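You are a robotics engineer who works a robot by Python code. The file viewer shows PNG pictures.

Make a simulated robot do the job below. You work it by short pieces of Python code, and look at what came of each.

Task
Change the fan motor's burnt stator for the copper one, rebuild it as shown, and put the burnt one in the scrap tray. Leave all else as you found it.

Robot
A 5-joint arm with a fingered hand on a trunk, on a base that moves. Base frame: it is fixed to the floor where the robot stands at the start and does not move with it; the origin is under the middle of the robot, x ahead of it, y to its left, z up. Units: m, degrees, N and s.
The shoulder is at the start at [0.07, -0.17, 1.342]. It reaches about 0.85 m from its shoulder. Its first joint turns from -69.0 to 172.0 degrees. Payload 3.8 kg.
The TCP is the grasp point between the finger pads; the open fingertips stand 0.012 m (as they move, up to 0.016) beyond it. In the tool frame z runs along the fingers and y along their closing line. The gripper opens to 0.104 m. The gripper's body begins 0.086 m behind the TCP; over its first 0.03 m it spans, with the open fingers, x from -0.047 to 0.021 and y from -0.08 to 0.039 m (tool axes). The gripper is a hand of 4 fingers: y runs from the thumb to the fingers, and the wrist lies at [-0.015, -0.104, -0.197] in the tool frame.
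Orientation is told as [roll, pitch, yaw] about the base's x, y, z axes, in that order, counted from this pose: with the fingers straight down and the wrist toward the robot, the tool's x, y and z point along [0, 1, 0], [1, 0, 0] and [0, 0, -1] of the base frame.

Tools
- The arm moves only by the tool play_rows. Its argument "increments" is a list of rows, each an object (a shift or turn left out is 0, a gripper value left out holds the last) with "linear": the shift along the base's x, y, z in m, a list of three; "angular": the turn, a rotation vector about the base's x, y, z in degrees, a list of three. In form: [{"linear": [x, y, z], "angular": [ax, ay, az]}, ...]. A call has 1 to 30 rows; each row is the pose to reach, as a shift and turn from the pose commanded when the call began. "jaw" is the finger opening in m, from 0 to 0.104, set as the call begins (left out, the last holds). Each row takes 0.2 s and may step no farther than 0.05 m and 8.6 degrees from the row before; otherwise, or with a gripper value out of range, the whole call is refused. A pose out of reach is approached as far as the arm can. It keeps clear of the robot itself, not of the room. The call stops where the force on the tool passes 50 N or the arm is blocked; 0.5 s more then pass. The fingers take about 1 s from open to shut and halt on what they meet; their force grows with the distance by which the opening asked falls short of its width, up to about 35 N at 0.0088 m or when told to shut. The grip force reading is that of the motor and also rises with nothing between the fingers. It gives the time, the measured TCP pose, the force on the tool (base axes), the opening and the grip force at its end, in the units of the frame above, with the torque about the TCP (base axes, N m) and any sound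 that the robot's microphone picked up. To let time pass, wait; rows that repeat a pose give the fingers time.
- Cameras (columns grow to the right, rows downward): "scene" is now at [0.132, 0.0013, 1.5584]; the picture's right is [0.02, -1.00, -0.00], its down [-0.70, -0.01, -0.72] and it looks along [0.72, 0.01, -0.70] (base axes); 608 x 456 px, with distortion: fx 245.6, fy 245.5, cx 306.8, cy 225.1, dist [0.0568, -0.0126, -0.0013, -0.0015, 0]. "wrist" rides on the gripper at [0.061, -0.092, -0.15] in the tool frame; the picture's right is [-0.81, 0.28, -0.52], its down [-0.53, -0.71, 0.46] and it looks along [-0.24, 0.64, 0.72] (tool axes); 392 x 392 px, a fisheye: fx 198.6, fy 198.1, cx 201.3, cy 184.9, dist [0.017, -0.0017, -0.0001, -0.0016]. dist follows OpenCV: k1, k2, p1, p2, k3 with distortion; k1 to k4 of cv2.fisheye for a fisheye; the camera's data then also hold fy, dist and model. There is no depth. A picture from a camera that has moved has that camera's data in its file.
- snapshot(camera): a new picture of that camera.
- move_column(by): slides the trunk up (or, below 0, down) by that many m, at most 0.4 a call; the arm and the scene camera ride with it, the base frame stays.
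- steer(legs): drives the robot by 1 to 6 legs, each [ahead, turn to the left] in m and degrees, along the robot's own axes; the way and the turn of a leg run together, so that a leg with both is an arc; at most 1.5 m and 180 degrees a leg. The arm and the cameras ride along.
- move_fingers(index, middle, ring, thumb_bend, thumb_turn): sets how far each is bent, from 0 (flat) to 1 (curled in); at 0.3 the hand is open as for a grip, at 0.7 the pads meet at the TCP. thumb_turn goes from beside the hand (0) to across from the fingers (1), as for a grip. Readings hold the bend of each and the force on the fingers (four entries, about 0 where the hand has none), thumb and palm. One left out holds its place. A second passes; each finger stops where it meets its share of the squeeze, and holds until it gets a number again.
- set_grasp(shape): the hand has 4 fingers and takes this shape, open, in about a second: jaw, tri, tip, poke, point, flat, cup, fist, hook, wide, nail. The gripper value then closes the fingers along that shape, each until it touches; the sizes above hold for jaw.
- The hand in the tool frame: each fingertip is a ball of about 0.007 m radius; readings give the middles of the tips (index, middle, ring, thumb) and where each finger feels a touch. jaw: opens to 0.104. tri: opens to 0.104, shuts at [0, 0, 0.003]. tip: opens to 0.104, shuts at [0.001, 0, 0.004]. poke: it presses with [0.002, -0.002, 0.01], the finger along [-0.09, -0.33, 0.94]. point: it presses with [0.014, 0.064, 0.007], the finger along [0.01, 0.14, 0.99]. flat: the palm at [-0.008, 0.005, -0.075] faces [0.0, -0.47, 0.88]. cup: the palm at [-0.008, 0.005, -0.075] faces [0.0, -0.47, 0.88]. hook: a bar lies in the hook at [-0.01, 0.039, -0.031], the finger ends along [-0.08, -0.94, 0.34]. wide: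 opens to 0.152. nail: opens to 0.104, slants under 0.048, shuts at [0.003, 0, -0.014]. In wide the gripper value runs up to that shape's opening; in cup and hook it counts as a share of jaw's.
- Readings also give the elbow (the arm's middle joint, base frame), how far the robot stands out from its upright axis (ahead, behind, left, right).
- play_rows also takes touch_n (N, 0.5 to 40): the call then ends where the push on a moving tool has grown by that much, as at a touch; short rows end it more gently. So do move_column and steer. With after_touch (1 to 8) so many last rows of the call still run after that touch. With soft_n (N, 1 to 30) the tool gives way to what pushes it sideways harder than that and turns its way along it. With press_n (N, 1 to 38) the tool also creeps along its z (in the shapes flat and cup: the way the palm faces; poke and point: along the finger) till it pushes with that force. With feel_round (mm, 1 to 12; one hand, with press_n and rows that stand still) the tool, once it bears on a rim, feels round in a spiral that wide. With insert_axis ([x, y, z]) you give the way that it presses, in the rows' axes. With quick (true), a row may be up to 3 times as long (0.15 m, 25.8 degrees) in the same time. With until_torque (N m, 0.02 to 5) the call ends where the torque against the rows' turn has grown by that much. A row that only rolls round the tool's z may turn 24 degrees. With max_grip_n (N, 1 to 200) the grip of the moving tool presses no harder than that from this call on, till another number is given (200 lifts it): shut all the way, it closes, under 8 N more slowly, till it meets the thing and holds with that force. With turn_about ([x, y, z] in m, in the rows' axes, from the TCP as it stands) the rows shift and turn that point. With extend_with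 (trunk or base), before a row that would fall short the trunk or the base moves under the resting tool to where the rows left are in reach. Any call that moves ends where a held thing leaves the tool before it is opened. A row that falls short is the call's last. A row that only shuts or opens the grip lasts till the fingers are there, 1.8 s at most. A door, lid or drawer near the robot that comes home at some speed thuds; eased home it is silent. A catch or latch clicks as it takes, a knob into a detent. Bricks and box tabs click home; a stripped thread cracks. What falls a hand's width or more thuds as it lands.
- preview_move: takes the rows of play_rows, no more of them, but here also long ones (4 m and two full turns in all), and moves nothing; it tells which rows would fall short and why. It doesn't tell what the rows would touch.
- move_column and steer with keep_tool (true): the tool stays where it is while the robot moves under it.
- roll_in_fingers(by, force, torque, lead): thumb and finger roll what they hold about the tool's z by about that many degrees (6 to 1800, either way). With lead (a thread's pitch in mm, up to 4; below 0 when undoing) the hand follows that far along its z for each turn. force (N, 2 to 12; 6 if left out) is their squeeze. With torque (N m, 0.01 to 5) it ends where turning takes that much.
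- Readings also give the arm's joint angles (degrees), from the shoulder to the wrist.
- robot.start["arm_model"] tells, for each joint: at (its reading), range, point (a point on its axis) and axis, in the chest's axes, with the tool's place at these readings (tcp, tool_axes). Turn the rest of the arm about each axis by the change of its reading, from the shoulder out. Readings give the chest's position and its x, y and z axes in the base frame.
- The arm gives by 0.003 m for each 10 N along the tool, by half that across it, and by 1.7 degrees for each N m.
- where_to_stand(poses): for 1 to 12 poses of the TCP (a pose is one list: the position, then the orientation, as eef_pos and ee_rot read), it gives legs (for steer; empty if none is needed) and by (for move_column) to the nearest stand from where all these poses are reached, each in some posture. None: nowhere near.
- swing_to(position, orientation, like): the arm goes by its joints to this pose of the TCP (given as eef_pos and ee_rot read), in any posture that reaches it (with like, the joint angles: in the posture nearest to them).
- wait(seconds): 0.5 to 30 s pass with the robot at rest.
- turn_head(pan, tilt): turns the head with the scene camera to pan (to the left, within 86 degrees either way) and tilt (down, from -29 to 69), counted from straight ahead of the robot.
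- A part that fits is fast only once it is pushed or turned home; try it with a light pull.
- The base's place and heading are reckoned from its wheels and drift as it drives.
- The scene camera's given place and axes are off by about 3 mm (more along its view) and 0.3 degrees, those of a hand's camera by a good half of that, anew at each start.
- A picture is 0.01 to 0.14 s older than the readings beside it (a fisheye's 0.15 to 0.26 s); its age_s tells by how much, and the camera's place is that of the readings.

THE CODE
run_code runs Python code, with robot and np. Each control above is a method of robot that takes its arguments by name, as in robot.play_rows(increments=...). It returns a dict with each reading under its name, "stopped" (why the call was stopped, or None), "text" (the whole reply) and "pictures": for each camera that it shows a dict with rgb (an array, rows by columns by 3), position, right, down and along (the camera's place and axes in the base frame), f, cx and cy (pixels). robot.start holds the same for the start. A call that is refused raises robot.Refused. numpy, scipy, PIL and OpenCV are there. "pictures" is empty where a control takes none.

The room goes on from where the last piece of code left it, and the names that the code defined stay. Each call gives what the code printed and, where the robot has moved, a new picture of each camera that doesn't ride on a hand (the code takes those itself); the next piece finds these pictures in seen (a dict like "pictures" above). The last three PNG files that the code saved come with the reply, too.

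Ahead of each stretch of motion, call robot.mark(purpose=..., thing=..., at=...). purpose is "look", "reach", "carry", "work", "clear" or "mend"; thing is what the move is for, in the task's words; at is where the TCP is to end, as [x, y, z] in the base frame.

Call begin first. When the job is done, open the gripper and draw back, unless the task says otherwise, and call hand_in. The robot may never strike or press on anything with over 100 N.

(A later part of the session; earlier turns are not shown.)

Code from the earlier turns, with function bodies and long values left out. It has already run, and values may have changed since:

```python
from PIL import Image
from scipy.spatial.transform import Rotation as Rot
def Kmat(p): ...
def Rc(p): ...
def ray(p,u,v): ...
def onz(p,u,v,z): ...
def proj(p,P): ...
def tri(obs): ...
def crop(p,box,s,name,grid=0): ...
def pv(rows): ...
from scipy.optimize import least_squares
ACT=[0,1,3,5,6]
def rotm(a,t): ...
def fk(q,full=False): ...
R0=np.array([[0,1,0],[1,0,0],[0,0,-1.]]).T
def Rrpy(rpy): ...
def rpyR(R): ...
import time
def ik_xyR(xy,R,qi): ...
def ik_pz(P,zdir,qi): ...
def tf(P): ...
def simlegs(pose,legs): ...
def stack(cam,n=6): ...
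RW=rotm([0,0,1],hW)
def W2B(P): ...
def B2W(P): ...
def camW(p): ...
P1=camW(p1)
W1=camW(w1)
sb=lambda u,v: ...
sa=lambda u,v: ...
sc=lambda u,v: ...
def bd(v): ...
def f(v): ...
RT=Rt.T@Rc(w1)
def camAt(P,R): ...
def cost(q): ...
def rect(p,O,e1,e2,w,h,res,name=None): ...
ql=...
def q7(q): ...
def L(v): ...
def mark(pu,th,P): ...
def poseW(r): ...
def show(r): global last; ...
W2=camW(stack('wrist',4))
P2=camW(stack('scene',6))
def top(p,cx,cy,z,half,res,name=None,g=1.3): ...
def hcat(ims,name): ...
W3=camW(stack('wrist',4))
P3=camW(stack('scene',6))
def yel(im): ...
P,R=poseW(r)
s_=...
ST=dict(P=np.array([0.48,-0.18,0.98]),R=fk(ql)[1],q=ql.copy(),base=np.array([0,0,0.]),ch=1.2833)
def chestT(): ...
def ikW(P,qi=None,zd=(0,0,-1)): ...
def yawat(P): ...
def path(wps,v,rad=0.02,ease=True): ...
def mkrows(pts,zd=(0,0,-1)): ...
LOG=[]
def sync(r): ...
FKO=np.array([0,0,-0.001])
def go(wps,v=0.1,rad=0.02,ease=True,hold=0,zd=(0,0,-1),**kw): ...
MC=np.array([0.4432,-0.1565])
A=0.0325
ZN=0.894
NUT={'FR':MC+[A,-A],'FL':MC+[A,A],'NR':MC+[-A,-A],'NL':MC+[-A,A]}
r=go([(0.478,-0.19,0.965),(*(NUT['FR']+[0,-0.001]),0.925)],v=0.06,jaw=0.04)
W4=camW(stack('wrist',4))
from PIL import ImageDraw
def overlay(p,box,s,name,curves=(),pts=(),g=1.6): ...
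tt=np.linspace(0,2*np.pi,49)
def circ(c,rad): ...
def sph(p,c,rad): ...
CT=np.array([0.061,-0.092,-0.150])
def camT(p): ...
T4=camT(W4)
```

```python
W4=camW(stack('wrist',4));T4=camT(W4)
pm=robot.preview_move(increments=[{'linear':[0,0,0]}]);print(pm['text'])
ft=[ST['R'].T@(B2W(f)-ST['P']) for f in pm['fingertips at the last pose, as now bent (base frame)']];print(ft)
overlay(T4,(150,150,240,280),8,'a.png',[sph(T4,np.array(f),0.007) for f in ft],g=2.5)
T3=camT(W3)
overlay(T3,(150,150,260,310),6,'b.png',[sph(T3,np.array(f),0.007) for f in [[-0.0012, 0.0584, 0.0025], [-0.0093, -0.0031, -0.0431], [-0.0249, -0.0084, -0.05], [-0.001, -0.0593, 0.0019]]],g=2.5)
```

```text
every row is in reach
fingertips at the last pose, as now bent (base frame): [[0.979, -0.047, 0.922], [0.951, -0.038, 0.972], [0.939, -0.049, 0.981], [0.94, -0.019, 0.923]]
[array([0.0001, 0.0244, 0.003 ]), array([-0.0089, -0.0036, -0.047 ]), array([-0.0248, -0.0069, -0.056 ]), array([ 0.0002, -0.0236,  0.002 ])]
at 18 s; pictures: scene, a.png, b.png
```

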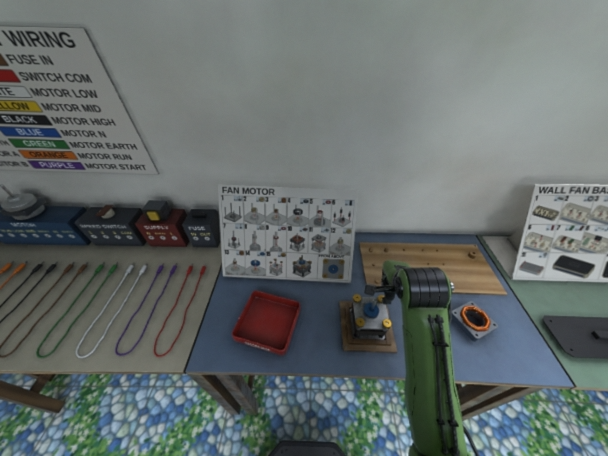

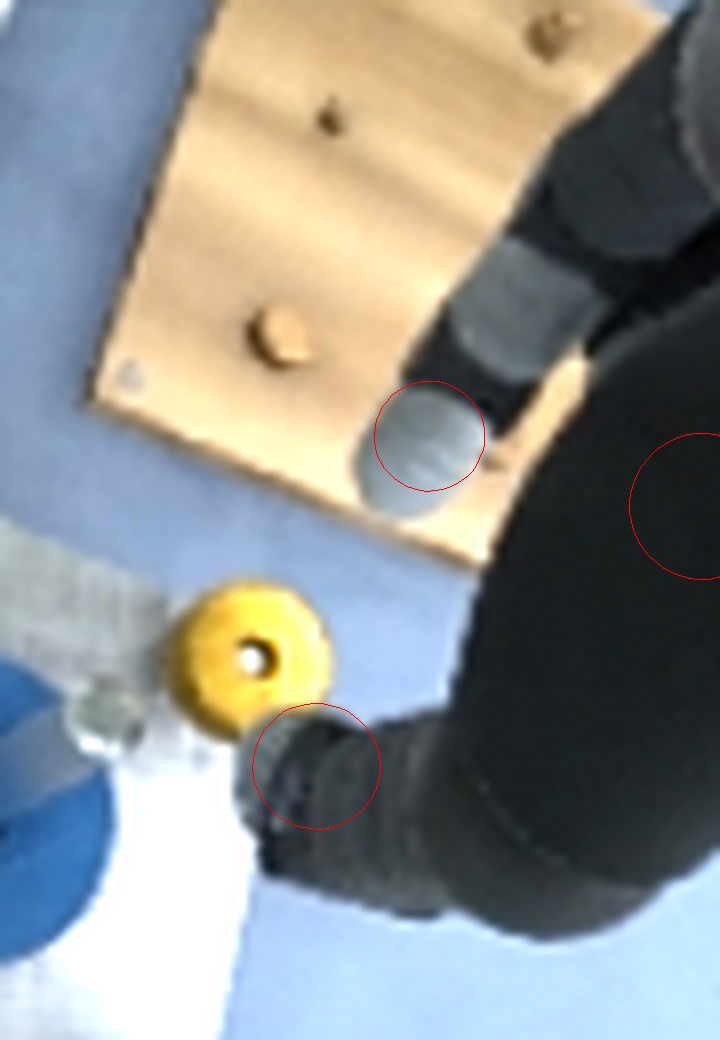

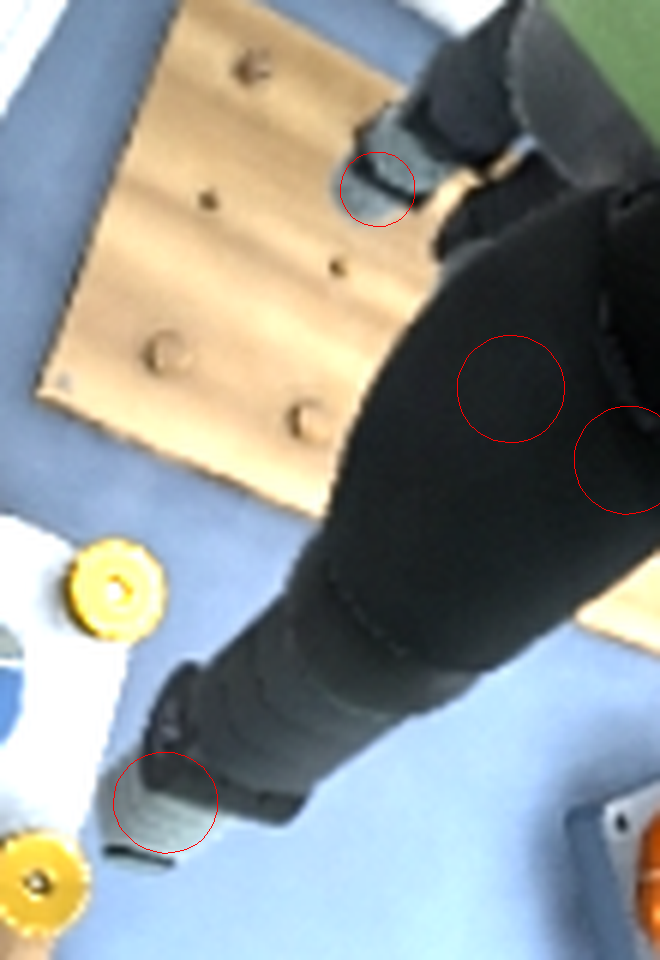

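```python
from scipy.ndimage import map_coordinates,gaussian_filter1d
from scipy.spatial import ConvexHull
def samp(im,uv): return map_coordinates(im,[uv[...,1],uv[...,0]],order=1,mode='nearest')
def yfeat(p):
    im=np.asarray(p['rgb'],float);return ((im[...,0]+im[...,1])/2-im[...,2])/(im.sum(2)/3+15)
def contour(p,F,c,rmax,n=48):
    uv0=proj(p,c)[0];rp=np.linalg.norm(proj(p,circ(c,rmax))-uv0,axis=1).max();out=[]
    for a in np.linspace(0,2*np.pi,n,endpoint=False):
        d=np.array([np.cos(a),np.sin(a)]);s=np.arange(0.38*rp,rp*1.05,0.1);v=samp(F,uv0+s[:,None]*d)
        hi=np.median(v[:20]);lo=v[-12:].min()
        if hi-lo<0.3: continue
        k=np.where(v>(hi+lo)/2)[0]
        if len(k)==0 or k[-1]>=len(s)-2: continue
        out.append(uv0+s[k[-1]]*d)
    return np.array(out)
def cylsil(p,c,rad,t):
    uv=np.vstack([proj(p,circ(c,rad)),proj(p,circ(np.array(c)-[0,0,t],rad))]);h=ConvexHull(uv);return h.equations
def sdist(eq,pts): return (pts@eq[:,:2].T+eq[:,2]).max(1)
def shifted(p,d):
    q=dict(p);q['position']=np.array(p['position'])+d;return q
views=[W1,W2,W3,W4]
SG={'FR':(1,-1),'FL':(1,1),'NR':(-1,-1),'NL':(-1,1)}
CON=[{k:contour(p,yfeat(p),(*n,ZN-.002),0.016) for k,n in NUT.items()} for p in views]
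def res(v):
    x,y,z,a,yaw,rad,t=v[:7];out=[]
    for i,p in enumerate(views):
        d=v[7+3*i:10+3*i];q=shifted(p,d);out.append(d/0.001*1.0)
        for k,sg in SG.items():
            c=np.array([x,y,z])+rotm([0,0,1],yaw)@np.array([sg[0]*a,sg[1]*a,0]);out.append(sdist(cylsil(q,c,rad,t),CON[i][k])/0.7)
    return np.concatenate(out)
rr=least_squares(res,np.r_[MC,ZN,A,0,0.0105,0.006,np.zeros(12)],x_scale=0.001,loss='soft_l1',diff_step=None)
print(rr.x[:7],np.degrees(rr.x[4]));print(rr.x[7:].reshape(-1,3)*1000,np.std(rr.fun))
print('cam4 fitted',W4['position']+rr.x[-3:],'from cmd',ST['P']+ST['R']@CT)
```

```text
[ 0.4445 -0.1564  0.8913  0.0332  0.0002  0.0104  0.0061] 0.012663378188895243
[[-0.7758  0.1173  1.9859]
 [ 1.1371 -1.2094 -0.8223]
 [-0.2884  0.6994 -1.4273]
 [ 0.1405  0.0813  0.6777]] 0.619057911685576
cam4 fitted [ 0.395 -0.116  1.076] from cmd [ 0.3936 -0.1162  1.075 ]
at 18 s; pictures: none, as the robot has not moved
```

```python
MC=np.array([0.4431,-0.1566]);A=0.033;ZN=0.8914
NUT={k:MC+A*np.array(s) for k,s in SG.items()}
def tcp_for(xy,z,off=(0.001,0,0)):
    R=ikW((*xy,z))[2];d=R@np.array(off);return np.array([xy[0]-d[0],xy[1]-d[1],z])
mark('reach','far-right brass nut',tcp_for(NUT['FR'],0.8915))
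r=go([tcp_for(NUT['FR'],0.8915)],v=0.04,touch_n=3);print(r['fingertips'])
def camC(p,useR=True):
    q=camW(p);q['position']=ST['P']+ST['R']@CT
    if useR: q['right'],q['down'],q['along']=(ST['R']@RT).T
    return q
def wshot(n=4):
    for _ in range(3): robot.snapshot(camera='wrist')
    return stack('wrist',n)
time.sleep(0.5);w5=wshot();W5=camC(w5)
overlay(W5,(100,160,250,310),7,'a.png',[circ((*n,ZN),0.0104) for n in NUT.values()],[(*n,ZN) for n in NUT.values()],g=2)
```

```text
t 19.5 stop None P [ 0.4751 -0.1909  0.8923] rpy [ 0.2 -0.1 -8.3] F [0.7 0.  2.1] T [-0.02  0.01 -0.01] open 0.0402 gf 0.1 ff [0.1, 0.0, 0.1, 0.0, 0.0, 0.0] chestz 1.2835 q [  4.1   5.8 121.8 -89.3   9.7]
  | joints allow a turn about the tool's z of: [0.0, 0.0]
  cmd [ 0.476  -0.1906  0.8915] [ 0. -0. -8.] fk [ 0.4762 -0.1912  0.8932]
[[0.0002, 0.0278, 0.0042], [-0.0085, -0.0046, -0.0477], [-0.025, -0.0075, -0.0548], [-0.0004, -0.0288, 0.003]]
at 20 s; pictures: scene, a.png
```

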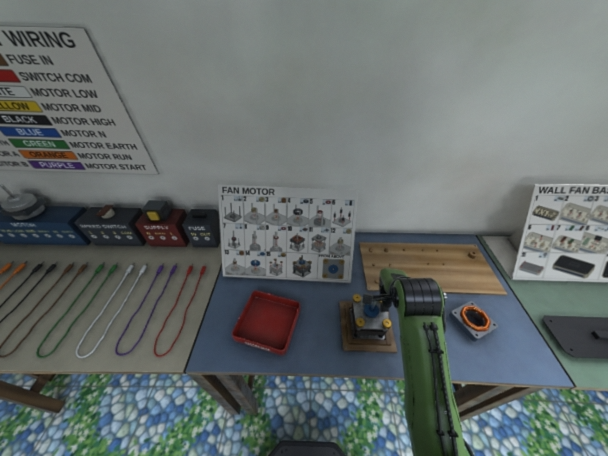

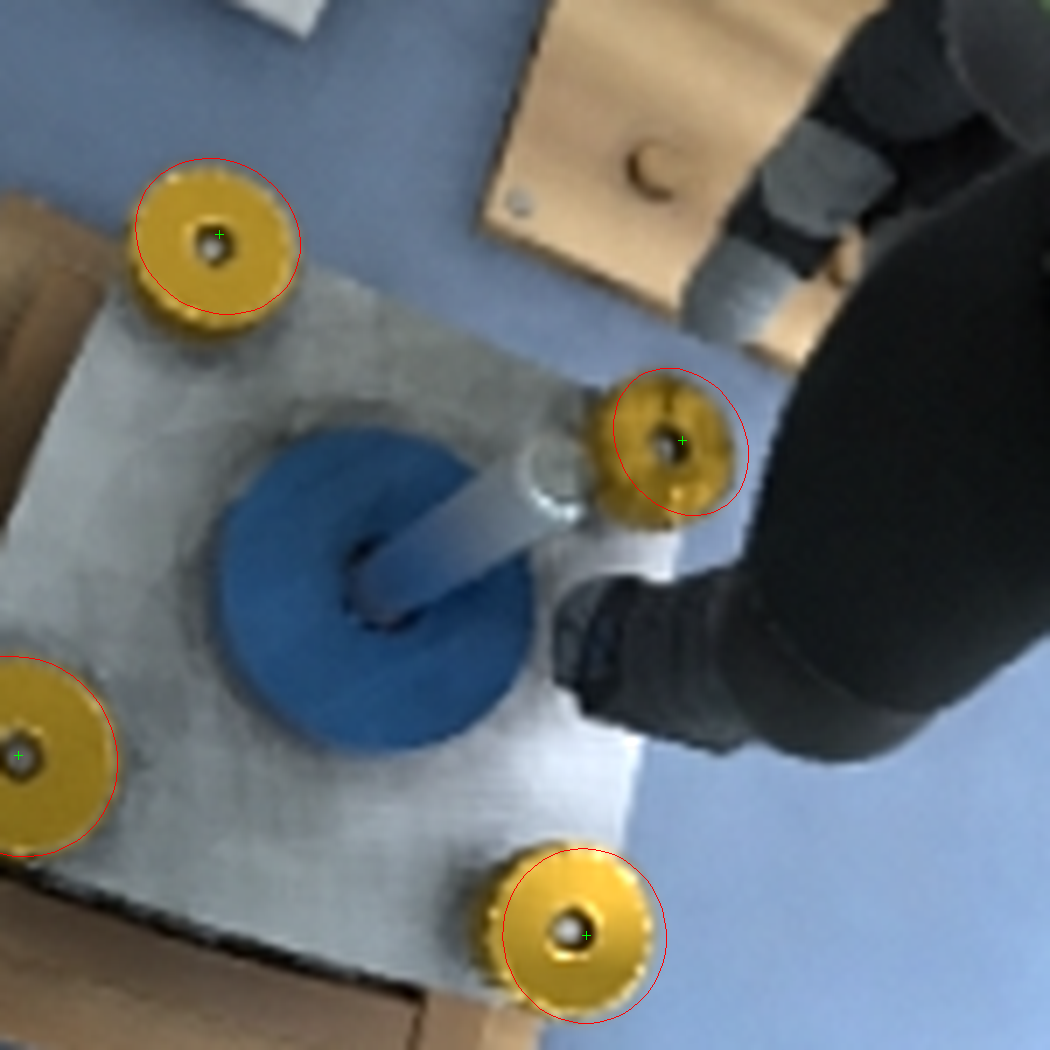

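```python
def locnuts(p,keys,zs=None):
    F=yfeat(p);zs=zs or {}
    con={k:contour(p,F,(*NUT[k],zs.get(k,ZN)-.002),0.016) for k in keys}
    def res(d): return np.concatenate([sdist(cylsil(shifted(p,d),(*NUT[k],zs.get(k,ZN)),0.01035,0.006),con[k]) for k in keys])
    rr=least_squares(res,np.zeros(3),x_scale=0.001,loss='soft_l1',f_scale=.5);return rr.x,np.std(rr.fun)
print(locnuts(W5,['FR','FL','NR']))
w5=wshot();W5=camC(w5);print(locnuts(W5,['FR','FL','NR']),w5['age_s'])
W5r=camW(w5);print(locnuts(W5r,['FR','FL','NR']),W5r['position']-W5['position'],Rot.from_matrix(Rc(W5r)@Rc(W5).T).as_rotvec(degrees=True))
for p in (W2,W3,W4): print(Rot.from_matrix(Rc(p)@RT.T@R0.T).as_euler('xyz',degrees=True))
```

```text
(array([-0.0009,  0.0002,  0.004 ]), np.float64(0.3694826390650501))
(array([-0.0009,  0.0002,  0.004 ]), np.float64(0.3650143776995059)) 0.25
(array([-0.0022,  0.0005,  0.0032]), np.float64(0.39249834020752455)) [ 0.0016 -0.0003  0.0011] [ 0.0413  0.1019 -0.0945]
[-0.0617  0.1782 -6.6069]
[-0.1324  0.0887 -6.464 ]
[ 0.0506  0.1949 -8.6012]
at 20 s; pictures: none, as the robot has not moved
```

```python
mark('work','far-right brass nut',ST['P'])
def grip(jaw,n=1,**kw):
    r=robot.play_rows(increments=[{'linear':[0,0,0]}]*n,jaw=jaw,**kw);show(r);print(r['fingertips']);return r
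r=grip(0.0,max_grip_n=6)
time.sleep(0.5);w6=wshot();W6=camC(w6)
overlay(W6,(100,160,250,310),7,'a.png',[circ((*n,ZN),0.0104) for n in NUT.values()],[(*n,ZN) for n in NUT.values()],g=2)
print(locnuts(W6,['FL','NR','NL']))
```

```text
t 21.2 stop None P [ 0.4746 -0.1897  0.8928] rpy [ 0.2 -0.  -8.3] F [-4.3 -1.9 12.5] T [ 0.08  0.04 -0.04] open 0.009 gf 2.5 ff [0.1, 0.0, 0.0, 0.0, 0.0, 0.0] chestz 1.2821 q [  4.1   5.8 122.  -89.5   9.7]
  | mean force: [-0.35, -0.24, 2.54]
  | joints allow a turn about the tool's z of: [0.0, 0.0]
[[0.0014, 0.0171, 0.0053], [-0.0086, -0.0025, -0.0478], [-0.025, -0.0075, -0.0548], [0.0, -0.0126, 0.004]]
(array([-0.0008,  0.0003,  0.0012]), np.float64(0.3589677865507868))
at 21 s; pictures: scene, a.png
```

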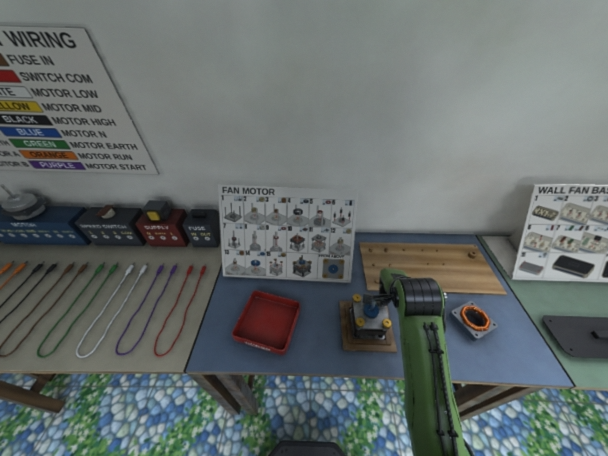

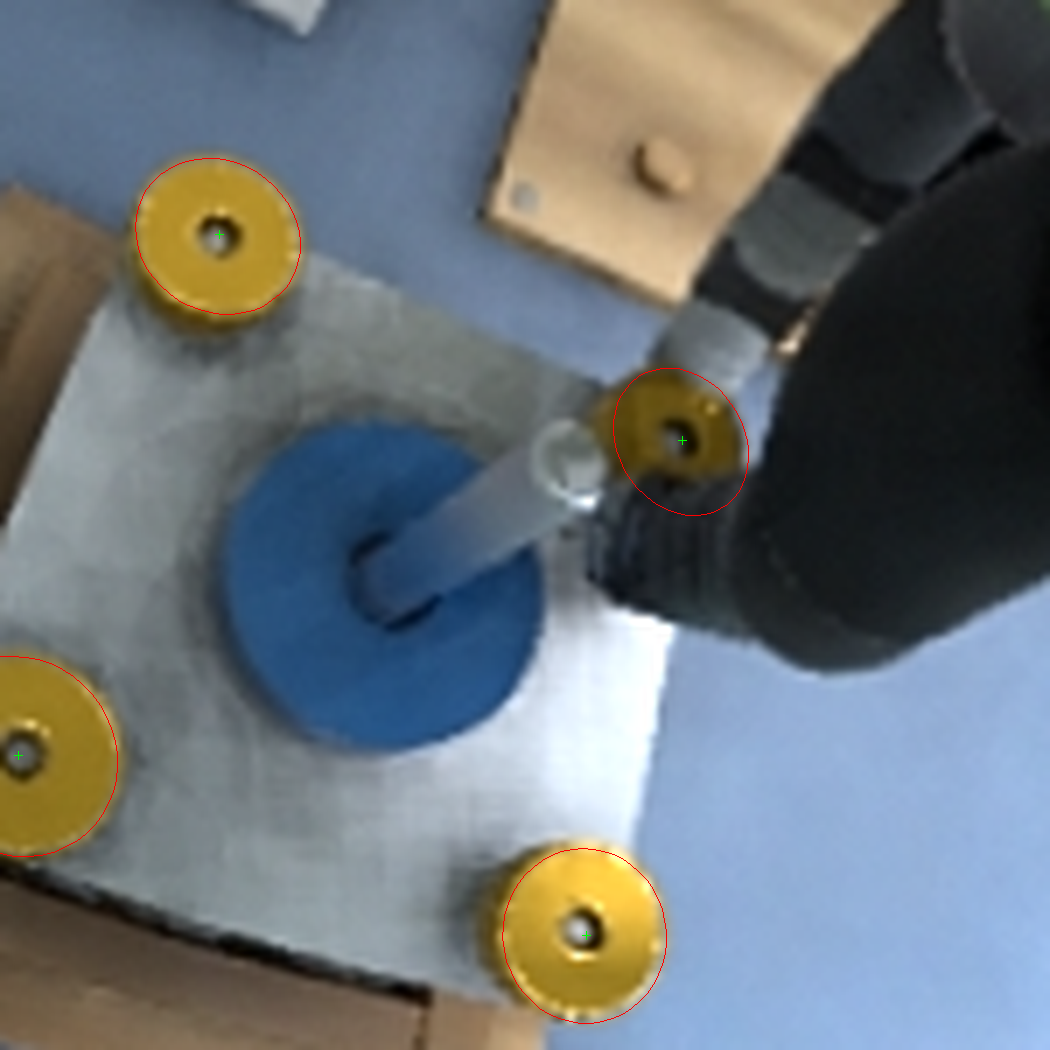

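```python
r=go([ST['P']+[0,0,0.002]],v=0.02,ease=False,hold=2);print(r['fingertips'])
w6=wshot();W6=camC(w6)
overlay(W6,(100,160,250,310),7,'a.png',[circ((*n,ZN),0.0104) for n in NUT.values()],[(*n,ZN) for n in NUT.values()],g=2)
print(locnuts(W6,['FL','NR','NL']));print(r['text'])
```

```text
t 22.4 stop None P [ 0.4749 -0.1897  0.8929] rpy [ 0.2 -0.  -8.3] F [-0.8 -0.1 -0.7] T [-0.01  0.02 -0.03] open 0.0054 gf 6.0 ff [5.8, 0.1, 0.0, 0.0, 6.4, 0.0] chestz 1.283 q [  4.2   5.8 122.1 -89.7   9.7]
  | mean force: [-0.38, 0.34, -0.66]
  | touch: [[0.0008, 0.0118, 0.005], -, -, [-0.0006, -0.0075, 0.0032]]
  | joints allow a turn about the tool's z of: [0.0, 0.0]
  cmd [ 0.476  -0.1906  0.8935] [ 0. -0. -8.] fk [ 0.4758 -0.1911  0.8945]
[[0.0011, 0.0127, 0.0044], [-0.0087, -0.0029, -0.0546], [-0.0251, -0.0056, -0.0642], [-0.0011, -0.01, 0.0031]]
(array([-0.0011,  0.0004, -0.0004]), np.float64(0.41406633796472))
t: 22.4
eef_pos: [0.9585, -0.0323, 0.8929]
ee_rot: [0.2, 0.0, -35.4]
force: [-0.8, 0.3, -0.7]
mean force: [-0.38, 0.34, -0.66]
wrist_torque: [0.0, 0.02, -0.03]
opening: 0.0054
grasp_force: 6.0
shape: tip
bend: [0.64, 0.99, 1.0, 0.69, 1.0]
finger forces: [5.8, 0.1, 0.0, 0.0, 6.4, 0.0]
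fingertips: [[0.0011, 0.0127, 0.0044], [-0.0087, -0.0029, -0.0546], [-0.0251, -0.0056, -0.0642], [-0.0011, -0.01, 0.0031]]
touch: [[0.0008, 0.0118, 0.005], -, -, [-0.0006, -0.0075, 0.0032]]
joint angles: [4.2, 5.8, 0.0, 122.1, 0.0, -89.7, 9.7]
elbow: [0.6397, 0.115, 0.9461]
joints allow a turn about the tool's z of: [0.0, 0.0]
trunk travel left (down, up): [-0.734, 0.206]
robot x, y, heading: [0.6239, 0.3517, -26.8]
stands out: [0.518, 0.272, 0.309, 0.309]
chest position: [0.6217, 0.3532, 1.283]
chest axes: [[0.89, -0.456, -0.0001], [0.456, 0.89, 0.0002], [-0.0001, -0.0002, 1.0]]
head pan, tilt: [1.2, 44.2]
at 22 s; pictures: scene, a.png
```

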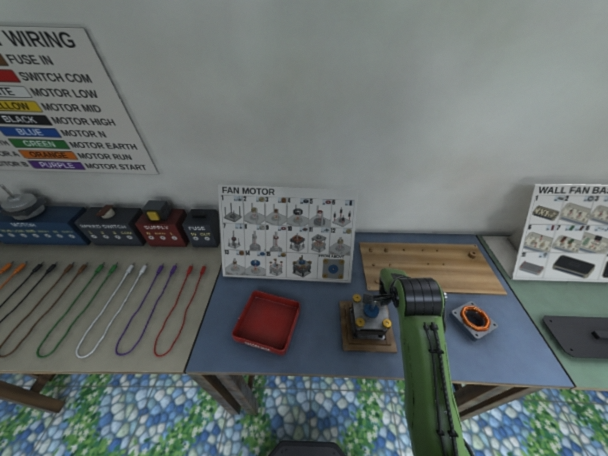

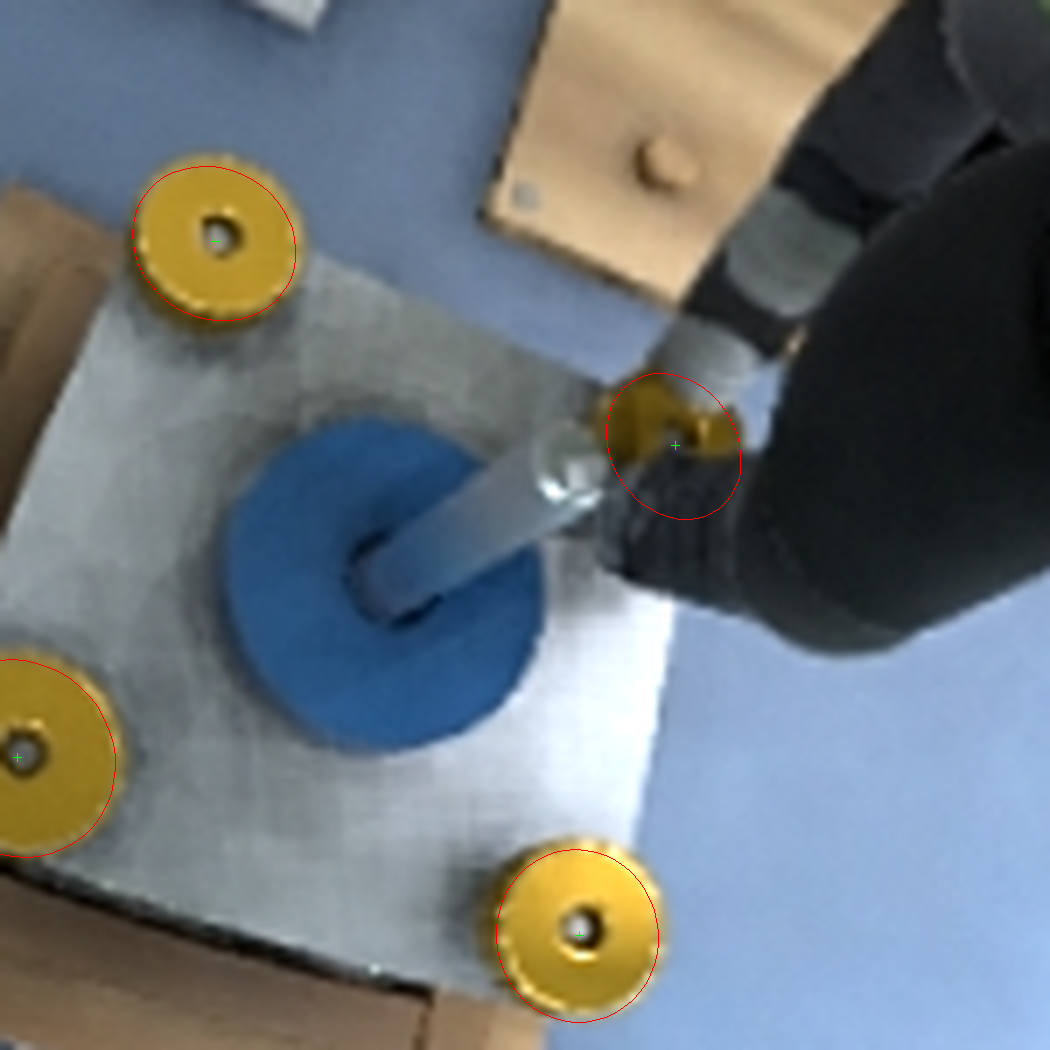

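```python
r=robot.wait(seconds=0.5);show(r);print(r['fingertips'])
w6=wshot();W6=camC(w6);T6=camT(w6)
print(locnuts(W6,['FL','NR','NL']))
a=overlay(T6,(165,185,235,265),10,None,[sph(T6,np.array(f),0.007) for f in r['fingertips']],[np.array(f) for f in r['fingertips']],g=3)
b=overlay(T6,(165,185,235,265),10,None,g=3)
hcat([a,b],'a.png')
P6=camW(stack('scene',6));crop(P6,(335,270,425,350),10,'b.png')
```

```text
t 22.9 stop None P [ 0.475  -0.1898  0.8929] rpy [ 0.2 -0.  -8.3] F [-1.2 -0.1 -1.4] T [ 0.01 -0.02 -0.04] open 0.0054 gf 5.6 ff [5.8, 0.0, 0.1, 0.0, 6.7, 0.1] chestz 1.283 q [  4.2   5.8 122.1 -89.7   9.7]
  | mean force: [-0.89, 0.5, -1.32]
  | touch: [[0.0012, 0.0107, 0.0054], -, -, [-0.0004, -0.008, 0.0034]]
[[0.0011, 0.0127, 0.0044], [-0.0079, -0.0032, -0.0583], [-0.0245, -0.0043, -0.0667], [-0.0011, -0.01, 0.0031]]
(array([-0.001 ,  0.0002, -0.0004]), np.float64(0.3871748818883181))
at 23 s; pictures: scene, a.png, b.png
```

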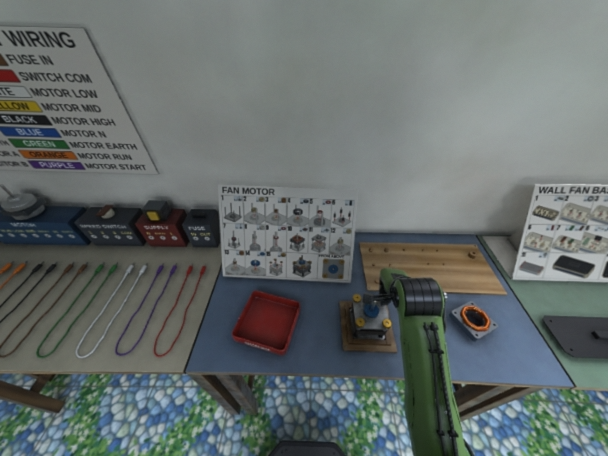

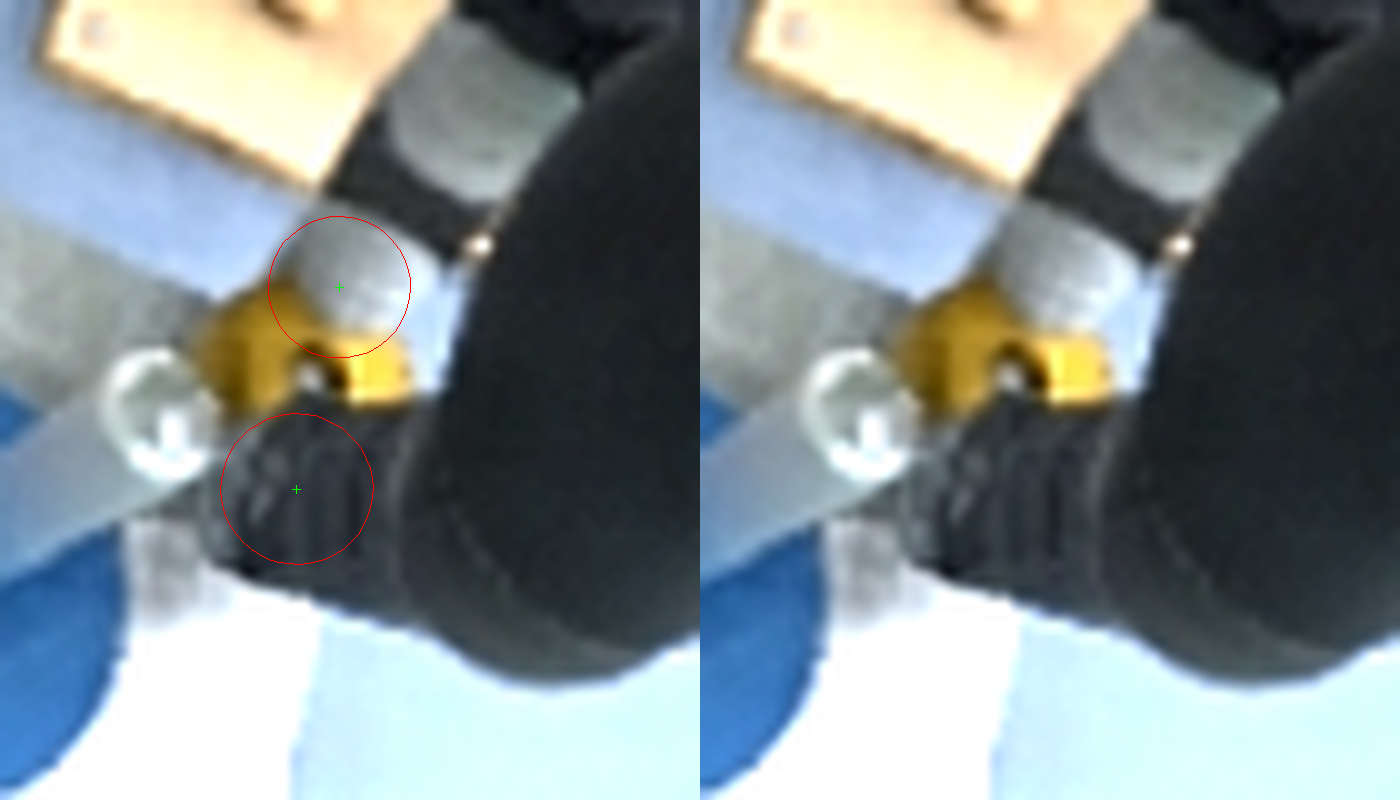

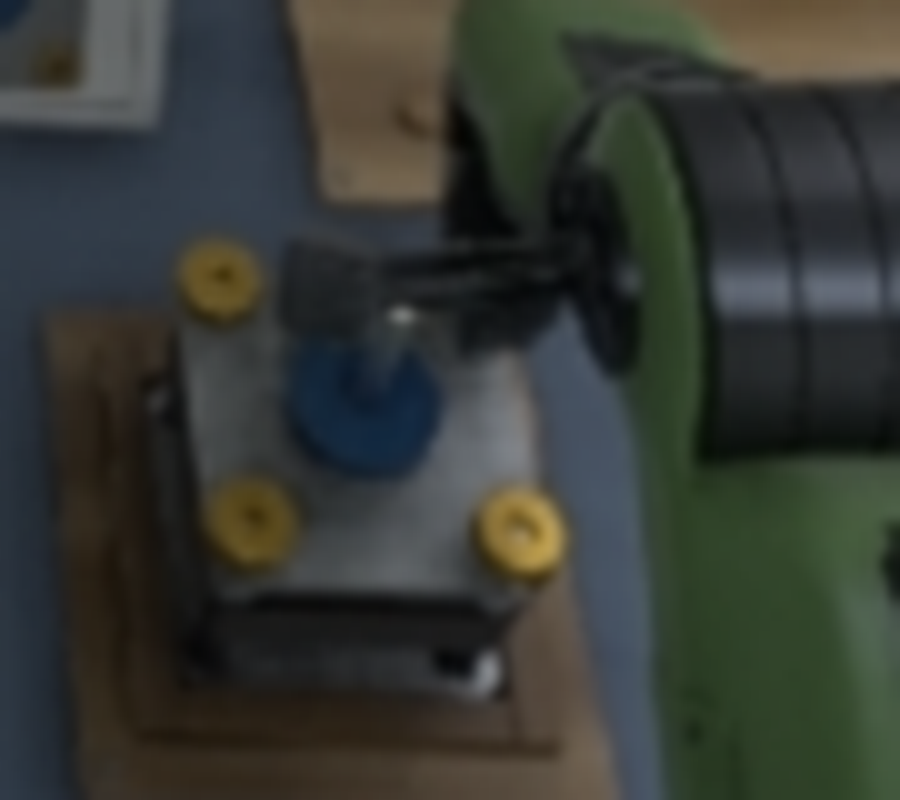

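```python
mark('work','far-right brass nut',ST['P']+[0,0,0.005])
r=robot.roll_in_fingers(by=-360,force=5,lead=-1.0);show(r);print(r['fingertips'])
r=robot.wait(seconds=0.5);show(r);print(r['fingertips'])
w7=wshot();W7=camC(w7);d,e=locnuts(W7,['FL','NR','NL']);print(d,e)
W7=shifted(W7,d)
overlay(W7,(165,185,235,265),12,'a.png',[circ((*NUT['FR'],ZN),0.0104)],[(*NUT['FR'],ZN)],g=3)
```

```text
t 25.6 stop the wrist has no room to roll P [ 0.4751 -0.1899  0.8926] rpy [ 0.2 -0.  -8.3] F [ 0.6  0.8 -1.5] T [ 0.    0.01 -0.01] open 0.0063 gf 4.6 ff [6.2, 0.1, 0.0, 0.1, 6.1, 0.1] chestz 1.2831 q [  4.1   5.8 122.  -89.6   9.7]
  | mean force: [0.02, 0.43, -1.13]
  | touch: [[0.0013, 0.0118, 0.0038], -, -, [-0.0009, -0.0077, 0.0033]]
  | fingers rolled: 0.0
  | strokes: 0
  | stopped: the wrist has no room to roll
[[0.0015, 0.0128, 0.0042], [-0.0082, -0.0027, -0.0579], [-0.0252, -0.004, -0.0651], [-0.0011, -0.01, 0.0031]]
t 26.1 stop None P [ 0.4752 -0.1897  0.8926] rpy [ 0.2 -0.  -8.3] F [ 0.1 -0.  -1.1] T [ 0.05  0.01 -0.02] open 0.0057 gf 5.7 ff [6.4, 0.0, 0.0, 0.1, 6.4, 0.0] chestz 1.2831 q [  4.1   5.8 122.  -89.6   9.7]
  | mean force: [0.04, 0.6, -1.04]
  | touch: [[0.0, 0.0104, 0.0045], -, -, [-0.0003, -0.0086, 0.003]]
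[[0.0015, 0.0128, 0.0042], [-0.0077, -0.0031, -0.0579], [-0.0252, -0.004, -0.0651], [-0.0011, -0.01, 0.0031]]
[-0.0008  0.0001 -0.0008] 0.43168769111237665
at 26 s; pictures: scene, a.png
```

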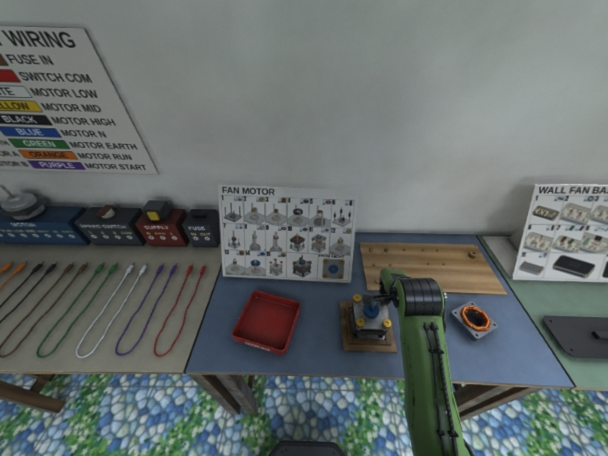

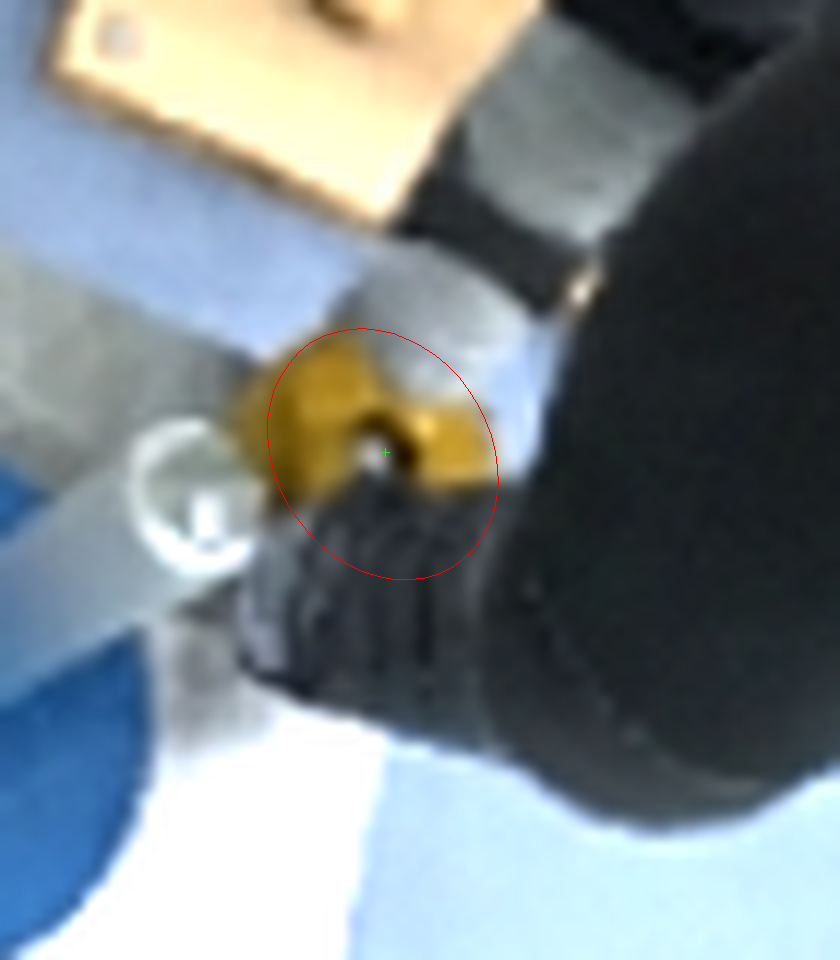

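```python
r=robot.roll_in_fingers(by=-180,force=5);show(r);print(r['fingertips'])
w7=wshot();W7=camC(w7);d,e=locnuts(W7,['FL','NR','NL']);print(d,e)
W7=shifted(W7,d)
overlay(W7,(165,185,235,265),12,'a.png',[circ((*NUT['FR'],ZN),0.0104)],[(*NUT['FR'],ZN)],g=3)
```

```text
t 34.9 stop it turns too hard, or the strokes slip, at about 0.03 N m P [ 0.4759 -0.1904  0.8931] rpy [ 0.2 -0.  -8.3] F [ 0.6 -0.9  1. ] T [-0.01 -0.   -0.01] open 0.0097 gf 0.1 ff [1.2, 0.1, 0.0, 0.0, 0.7, 0.0] chestz 1.2831 q [  4.2   5.8 122.1 -89.6   9.7]
  | touch: [[0.0047, 0.011, 0.0048], -, -, [-0.0028, -0.0077, 0.0028]]
  | fingers rolled: -141.0
  | strokes: 4
  | stopped: it turns too hard, or the strokes slip, at about 0.03 N m
[[0.0058, 0.0167, 0.005], [-0.008, -0.0033, -0.0519], [-0.0249, -0.0061, -0.0585], [-0.008, -0.014, 0.0034]]
[-0.001  -0.0001 -0.0006] 0.40190237936169143
at 35 s; pictures: scene, a.png
```

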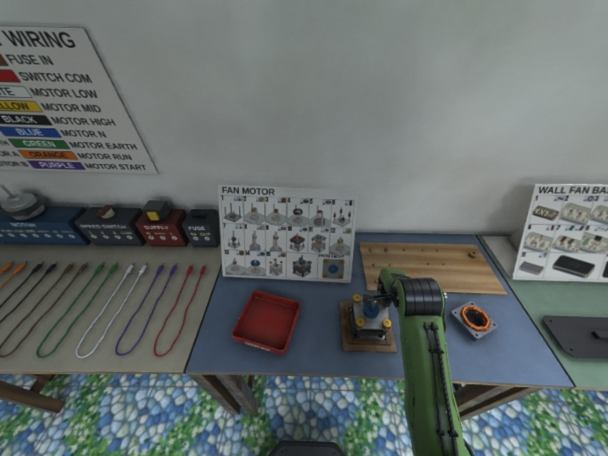

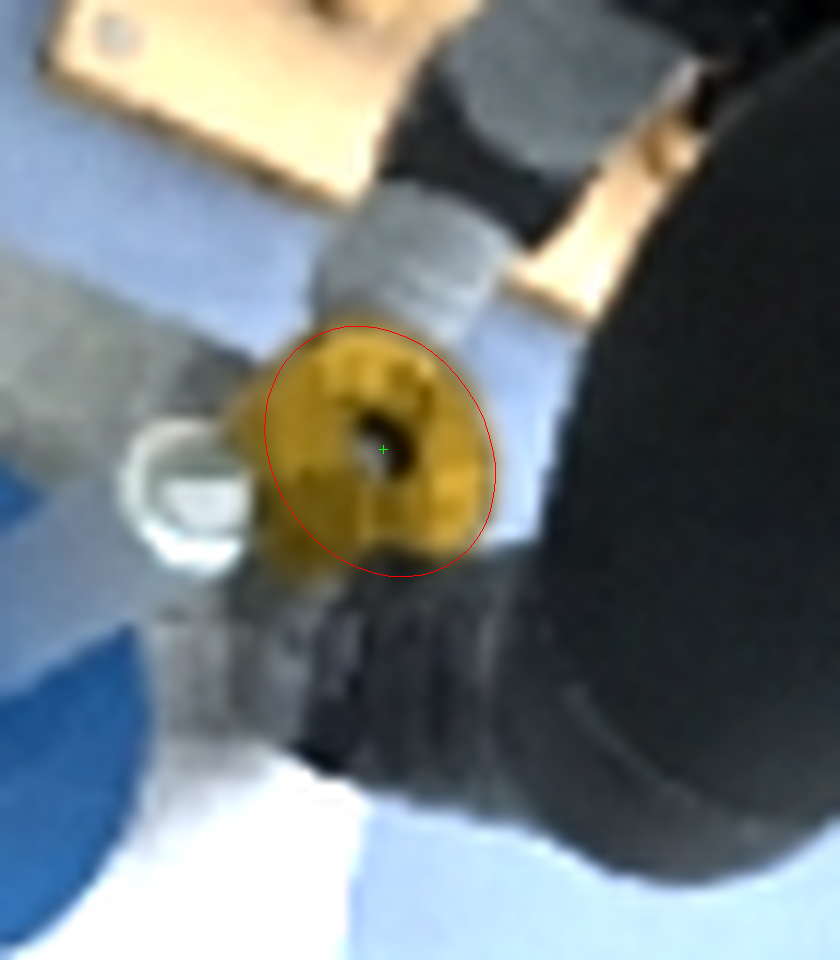

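```python
r=robot.roll_in_fingers(by=-360,force=10);show(r);print(r['fingertips'])
def look(keys,name='a.png',box=(165,185,235,265),key='FR'):
    w=wshot();Wc=camC(w);d,e=locnuts(Wc,keys);print('hand offset',d*1000,e);Wc=shifted(Wc,d)
    overlay(Wc,box,12,name,[circ((*NUT[key],ZN),0.0104)],[(*NUT[key],ZN)],g=3);return Wc
W8=look(['FL','NR','NL'])
```

```text
t 61.1 stop None P [ 0.4759 -0.1903  0.893 ] rpy [ 0.2 -0.  -8.3] F [-0.3  1.   0.5] T [ 0.01 -0.   -0.01] open 0.0209 gf 0.2 ff [0.0, 0.0, 0.0, 0.1, 0.1, 0.0] chestz 1.2831 q [  4.1   5.8 122.1 -89.6   9.7]
  | mean force: [-0.1, 0.66, 0.05]
  | fingers rolled: -361.0
  | strokes: 12
[[-0.0003, 0.0205, 0.0039], [-0.0075, -0.0044, -0.0497], [-0.025, -0.0073, -0.0599], [-0.0007, -0.0182, 0.0033]]
hand offset [-0.9454  0.2361 -0.6615] 0.3936130195784297
at 61 s; pictures: scene, a.png
```

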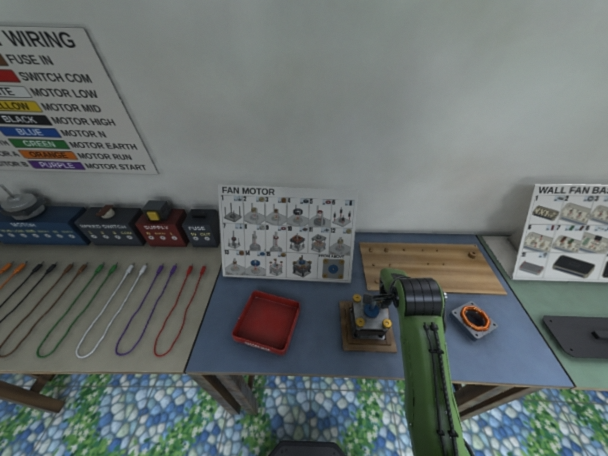

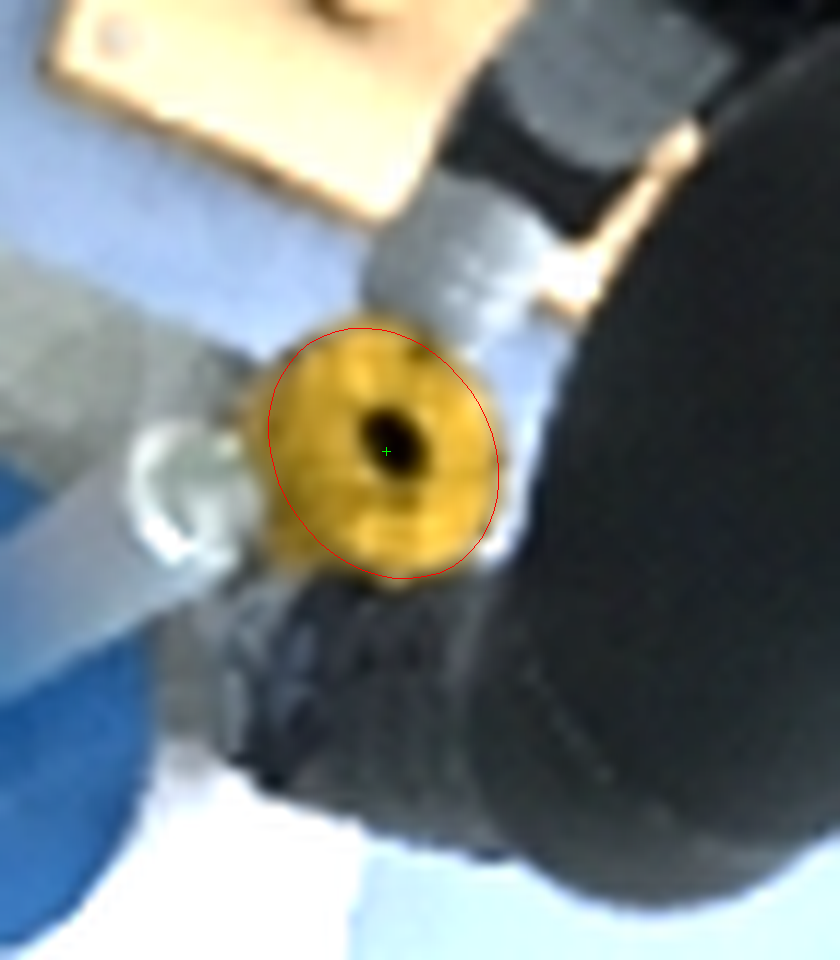

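```python
def holez(p,xy,z0):
    g=np.asarray(p['rgb'],float)[...,:2].mean(2);uv=proj(p,(*xy,z0))[0]
    for it in range(4):
        a,b=np.meshgrid(np.arange(-4.5,4.6,.25),np.arange(-4.5,4.6,.25));pts=np.stack([uv[0]+a,uv[1]+b],-1);v=samp(g,pts);rr_=np.hypot(a,b)
        bg=np.median(v[(rr_>3.7)&(rr_<4.5)]);wt=np.clip(bg*0.75-v,0,None)*(rr_<4.2);uv=(pts*wt[...,None]).sum((0,1))/wt.sum()
    zs=np.arange(z0-0.01,z0+0.012,0.00005);e=np.linalg.norm(proj(p,np.c_[np.tile(xy,(len(zs),1)),zs])-uv,axis=1);return zs[e.argmin()],e.min(),uv
print(holez(W8,NUT['FR'],ZN))
r=robot.roll_in_fingers(by=-360,force=6,lead=-1.5);show(r);print(r['fingertips'])
W8=look(['FL','NR','NL']);print(holez(W8,NUT['FR'],ZN))
```

```text
(np.float64(0.8926499999999987), np.float64(0.16991707686558288), array([197.3062, 221.5567]))
t 64.0 stop the wrist has no room to roll P [ 0.4762 -0.1903  0.893 ] rpy [ 0.2 -0.  -8.3] F [ 1.7 -0.8 -0.6] T [ 0.   -0.02  0.01] open 0.0124 gf 5.9 ff [6.5, 0.1, 0.0, 0.0, 5.6, 0.0] chestz 1.2831 q [  4.2   5.8 122.  -89.6   9.7]
  | mean force: [0.77, -0.8, -0.12]
  | touch: [[0.0009, 0.0103, 0.0048], -, -, [-0.0003, -0.0077, 0.0034]]
  | fingers rolled: 0.0
  | strokes: 0
  | stopped: the wrist has no room to roll
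[[0.0007, 0.0168, 0.0057], [-0.0082, -0.0021, -0.0587], [-0.0253, -0.0035, -0.066], [-0.0003, -0.0139, 0.0031]]
hand offset [-0.55    0.1185 -0.6002] 0.4235792550668764
(np.float64(0.8924499999999987), np.float64(0.2994400137271103), array([197.2264, 222.3729]))
at 64 s; pictures: scene, a.png
```

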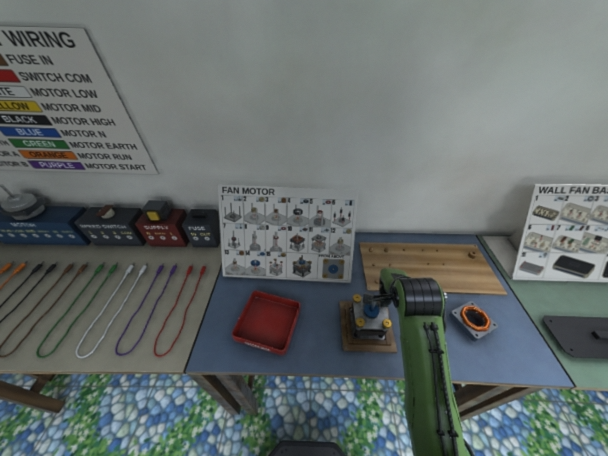

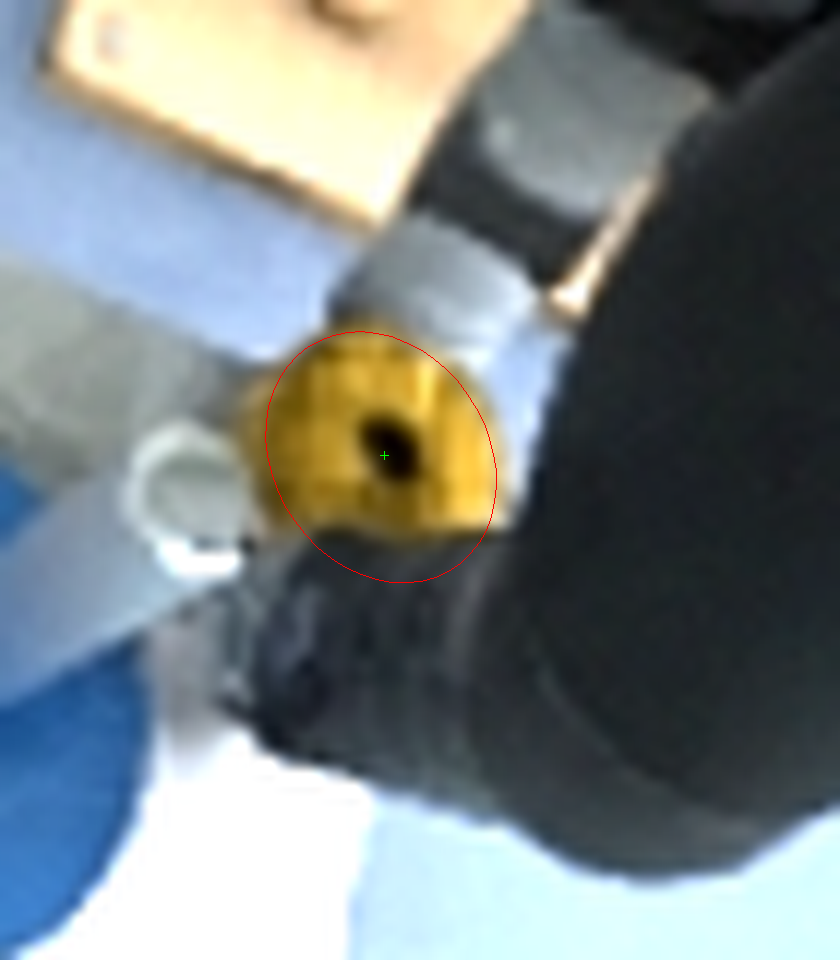

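```python
r=go([ST['P']+[0,0,0.002]],v=0.005,ease=False,hold=2,touch_n=3);print(r['fingertips'])
W8=look(['FL','NR','NL']);print(holez(W8,NUT['FR'],ZN))
```

```text
t 65.2 stop None P [ 0.4762 -0.1905  0.8935] rpy [ 0.  -0.1 -8.4] F [ 0.4  0.3 -2.7] T [-0.04 -0.02  0.01] open 0.0126 gf 5.7 ff [6.1, 0.0, 0.0, 0.1, 5.5, 0.0] chestz 1.283 q [  4.2   5.8 122.1 -89.7   9.7]
  | mean force: [1.0, -0.24, -1.31]
  | touch: [[0.0012, 0.0112, 0.0049], -, -, [0.0001, -0.0079, 0.0023]]
  | joints allow a turn about the tool's z of: [0.0, 0.0]
  cmd [ 0.476  -0.1906  0.8955] [-0.  -0.  -8.1] fk [ 0.4758 -0.1911  0.8945]
[[0.0007, 0.0168, 0.0057], [-0.0082, -0.0021, -0.0587], [-0.0253, -0.0035, -0.066], [-0.0003, -0.0139, 0.0031]]
hand offset [-0.6815 -0.0784 -2.1333] 0.43404424869803093
(np.float64(0.8926999999999987), np.float64(0.09294377829322917), array([196.7351, 221.9231]))
at 65 s; pictures: scene, a.png
```

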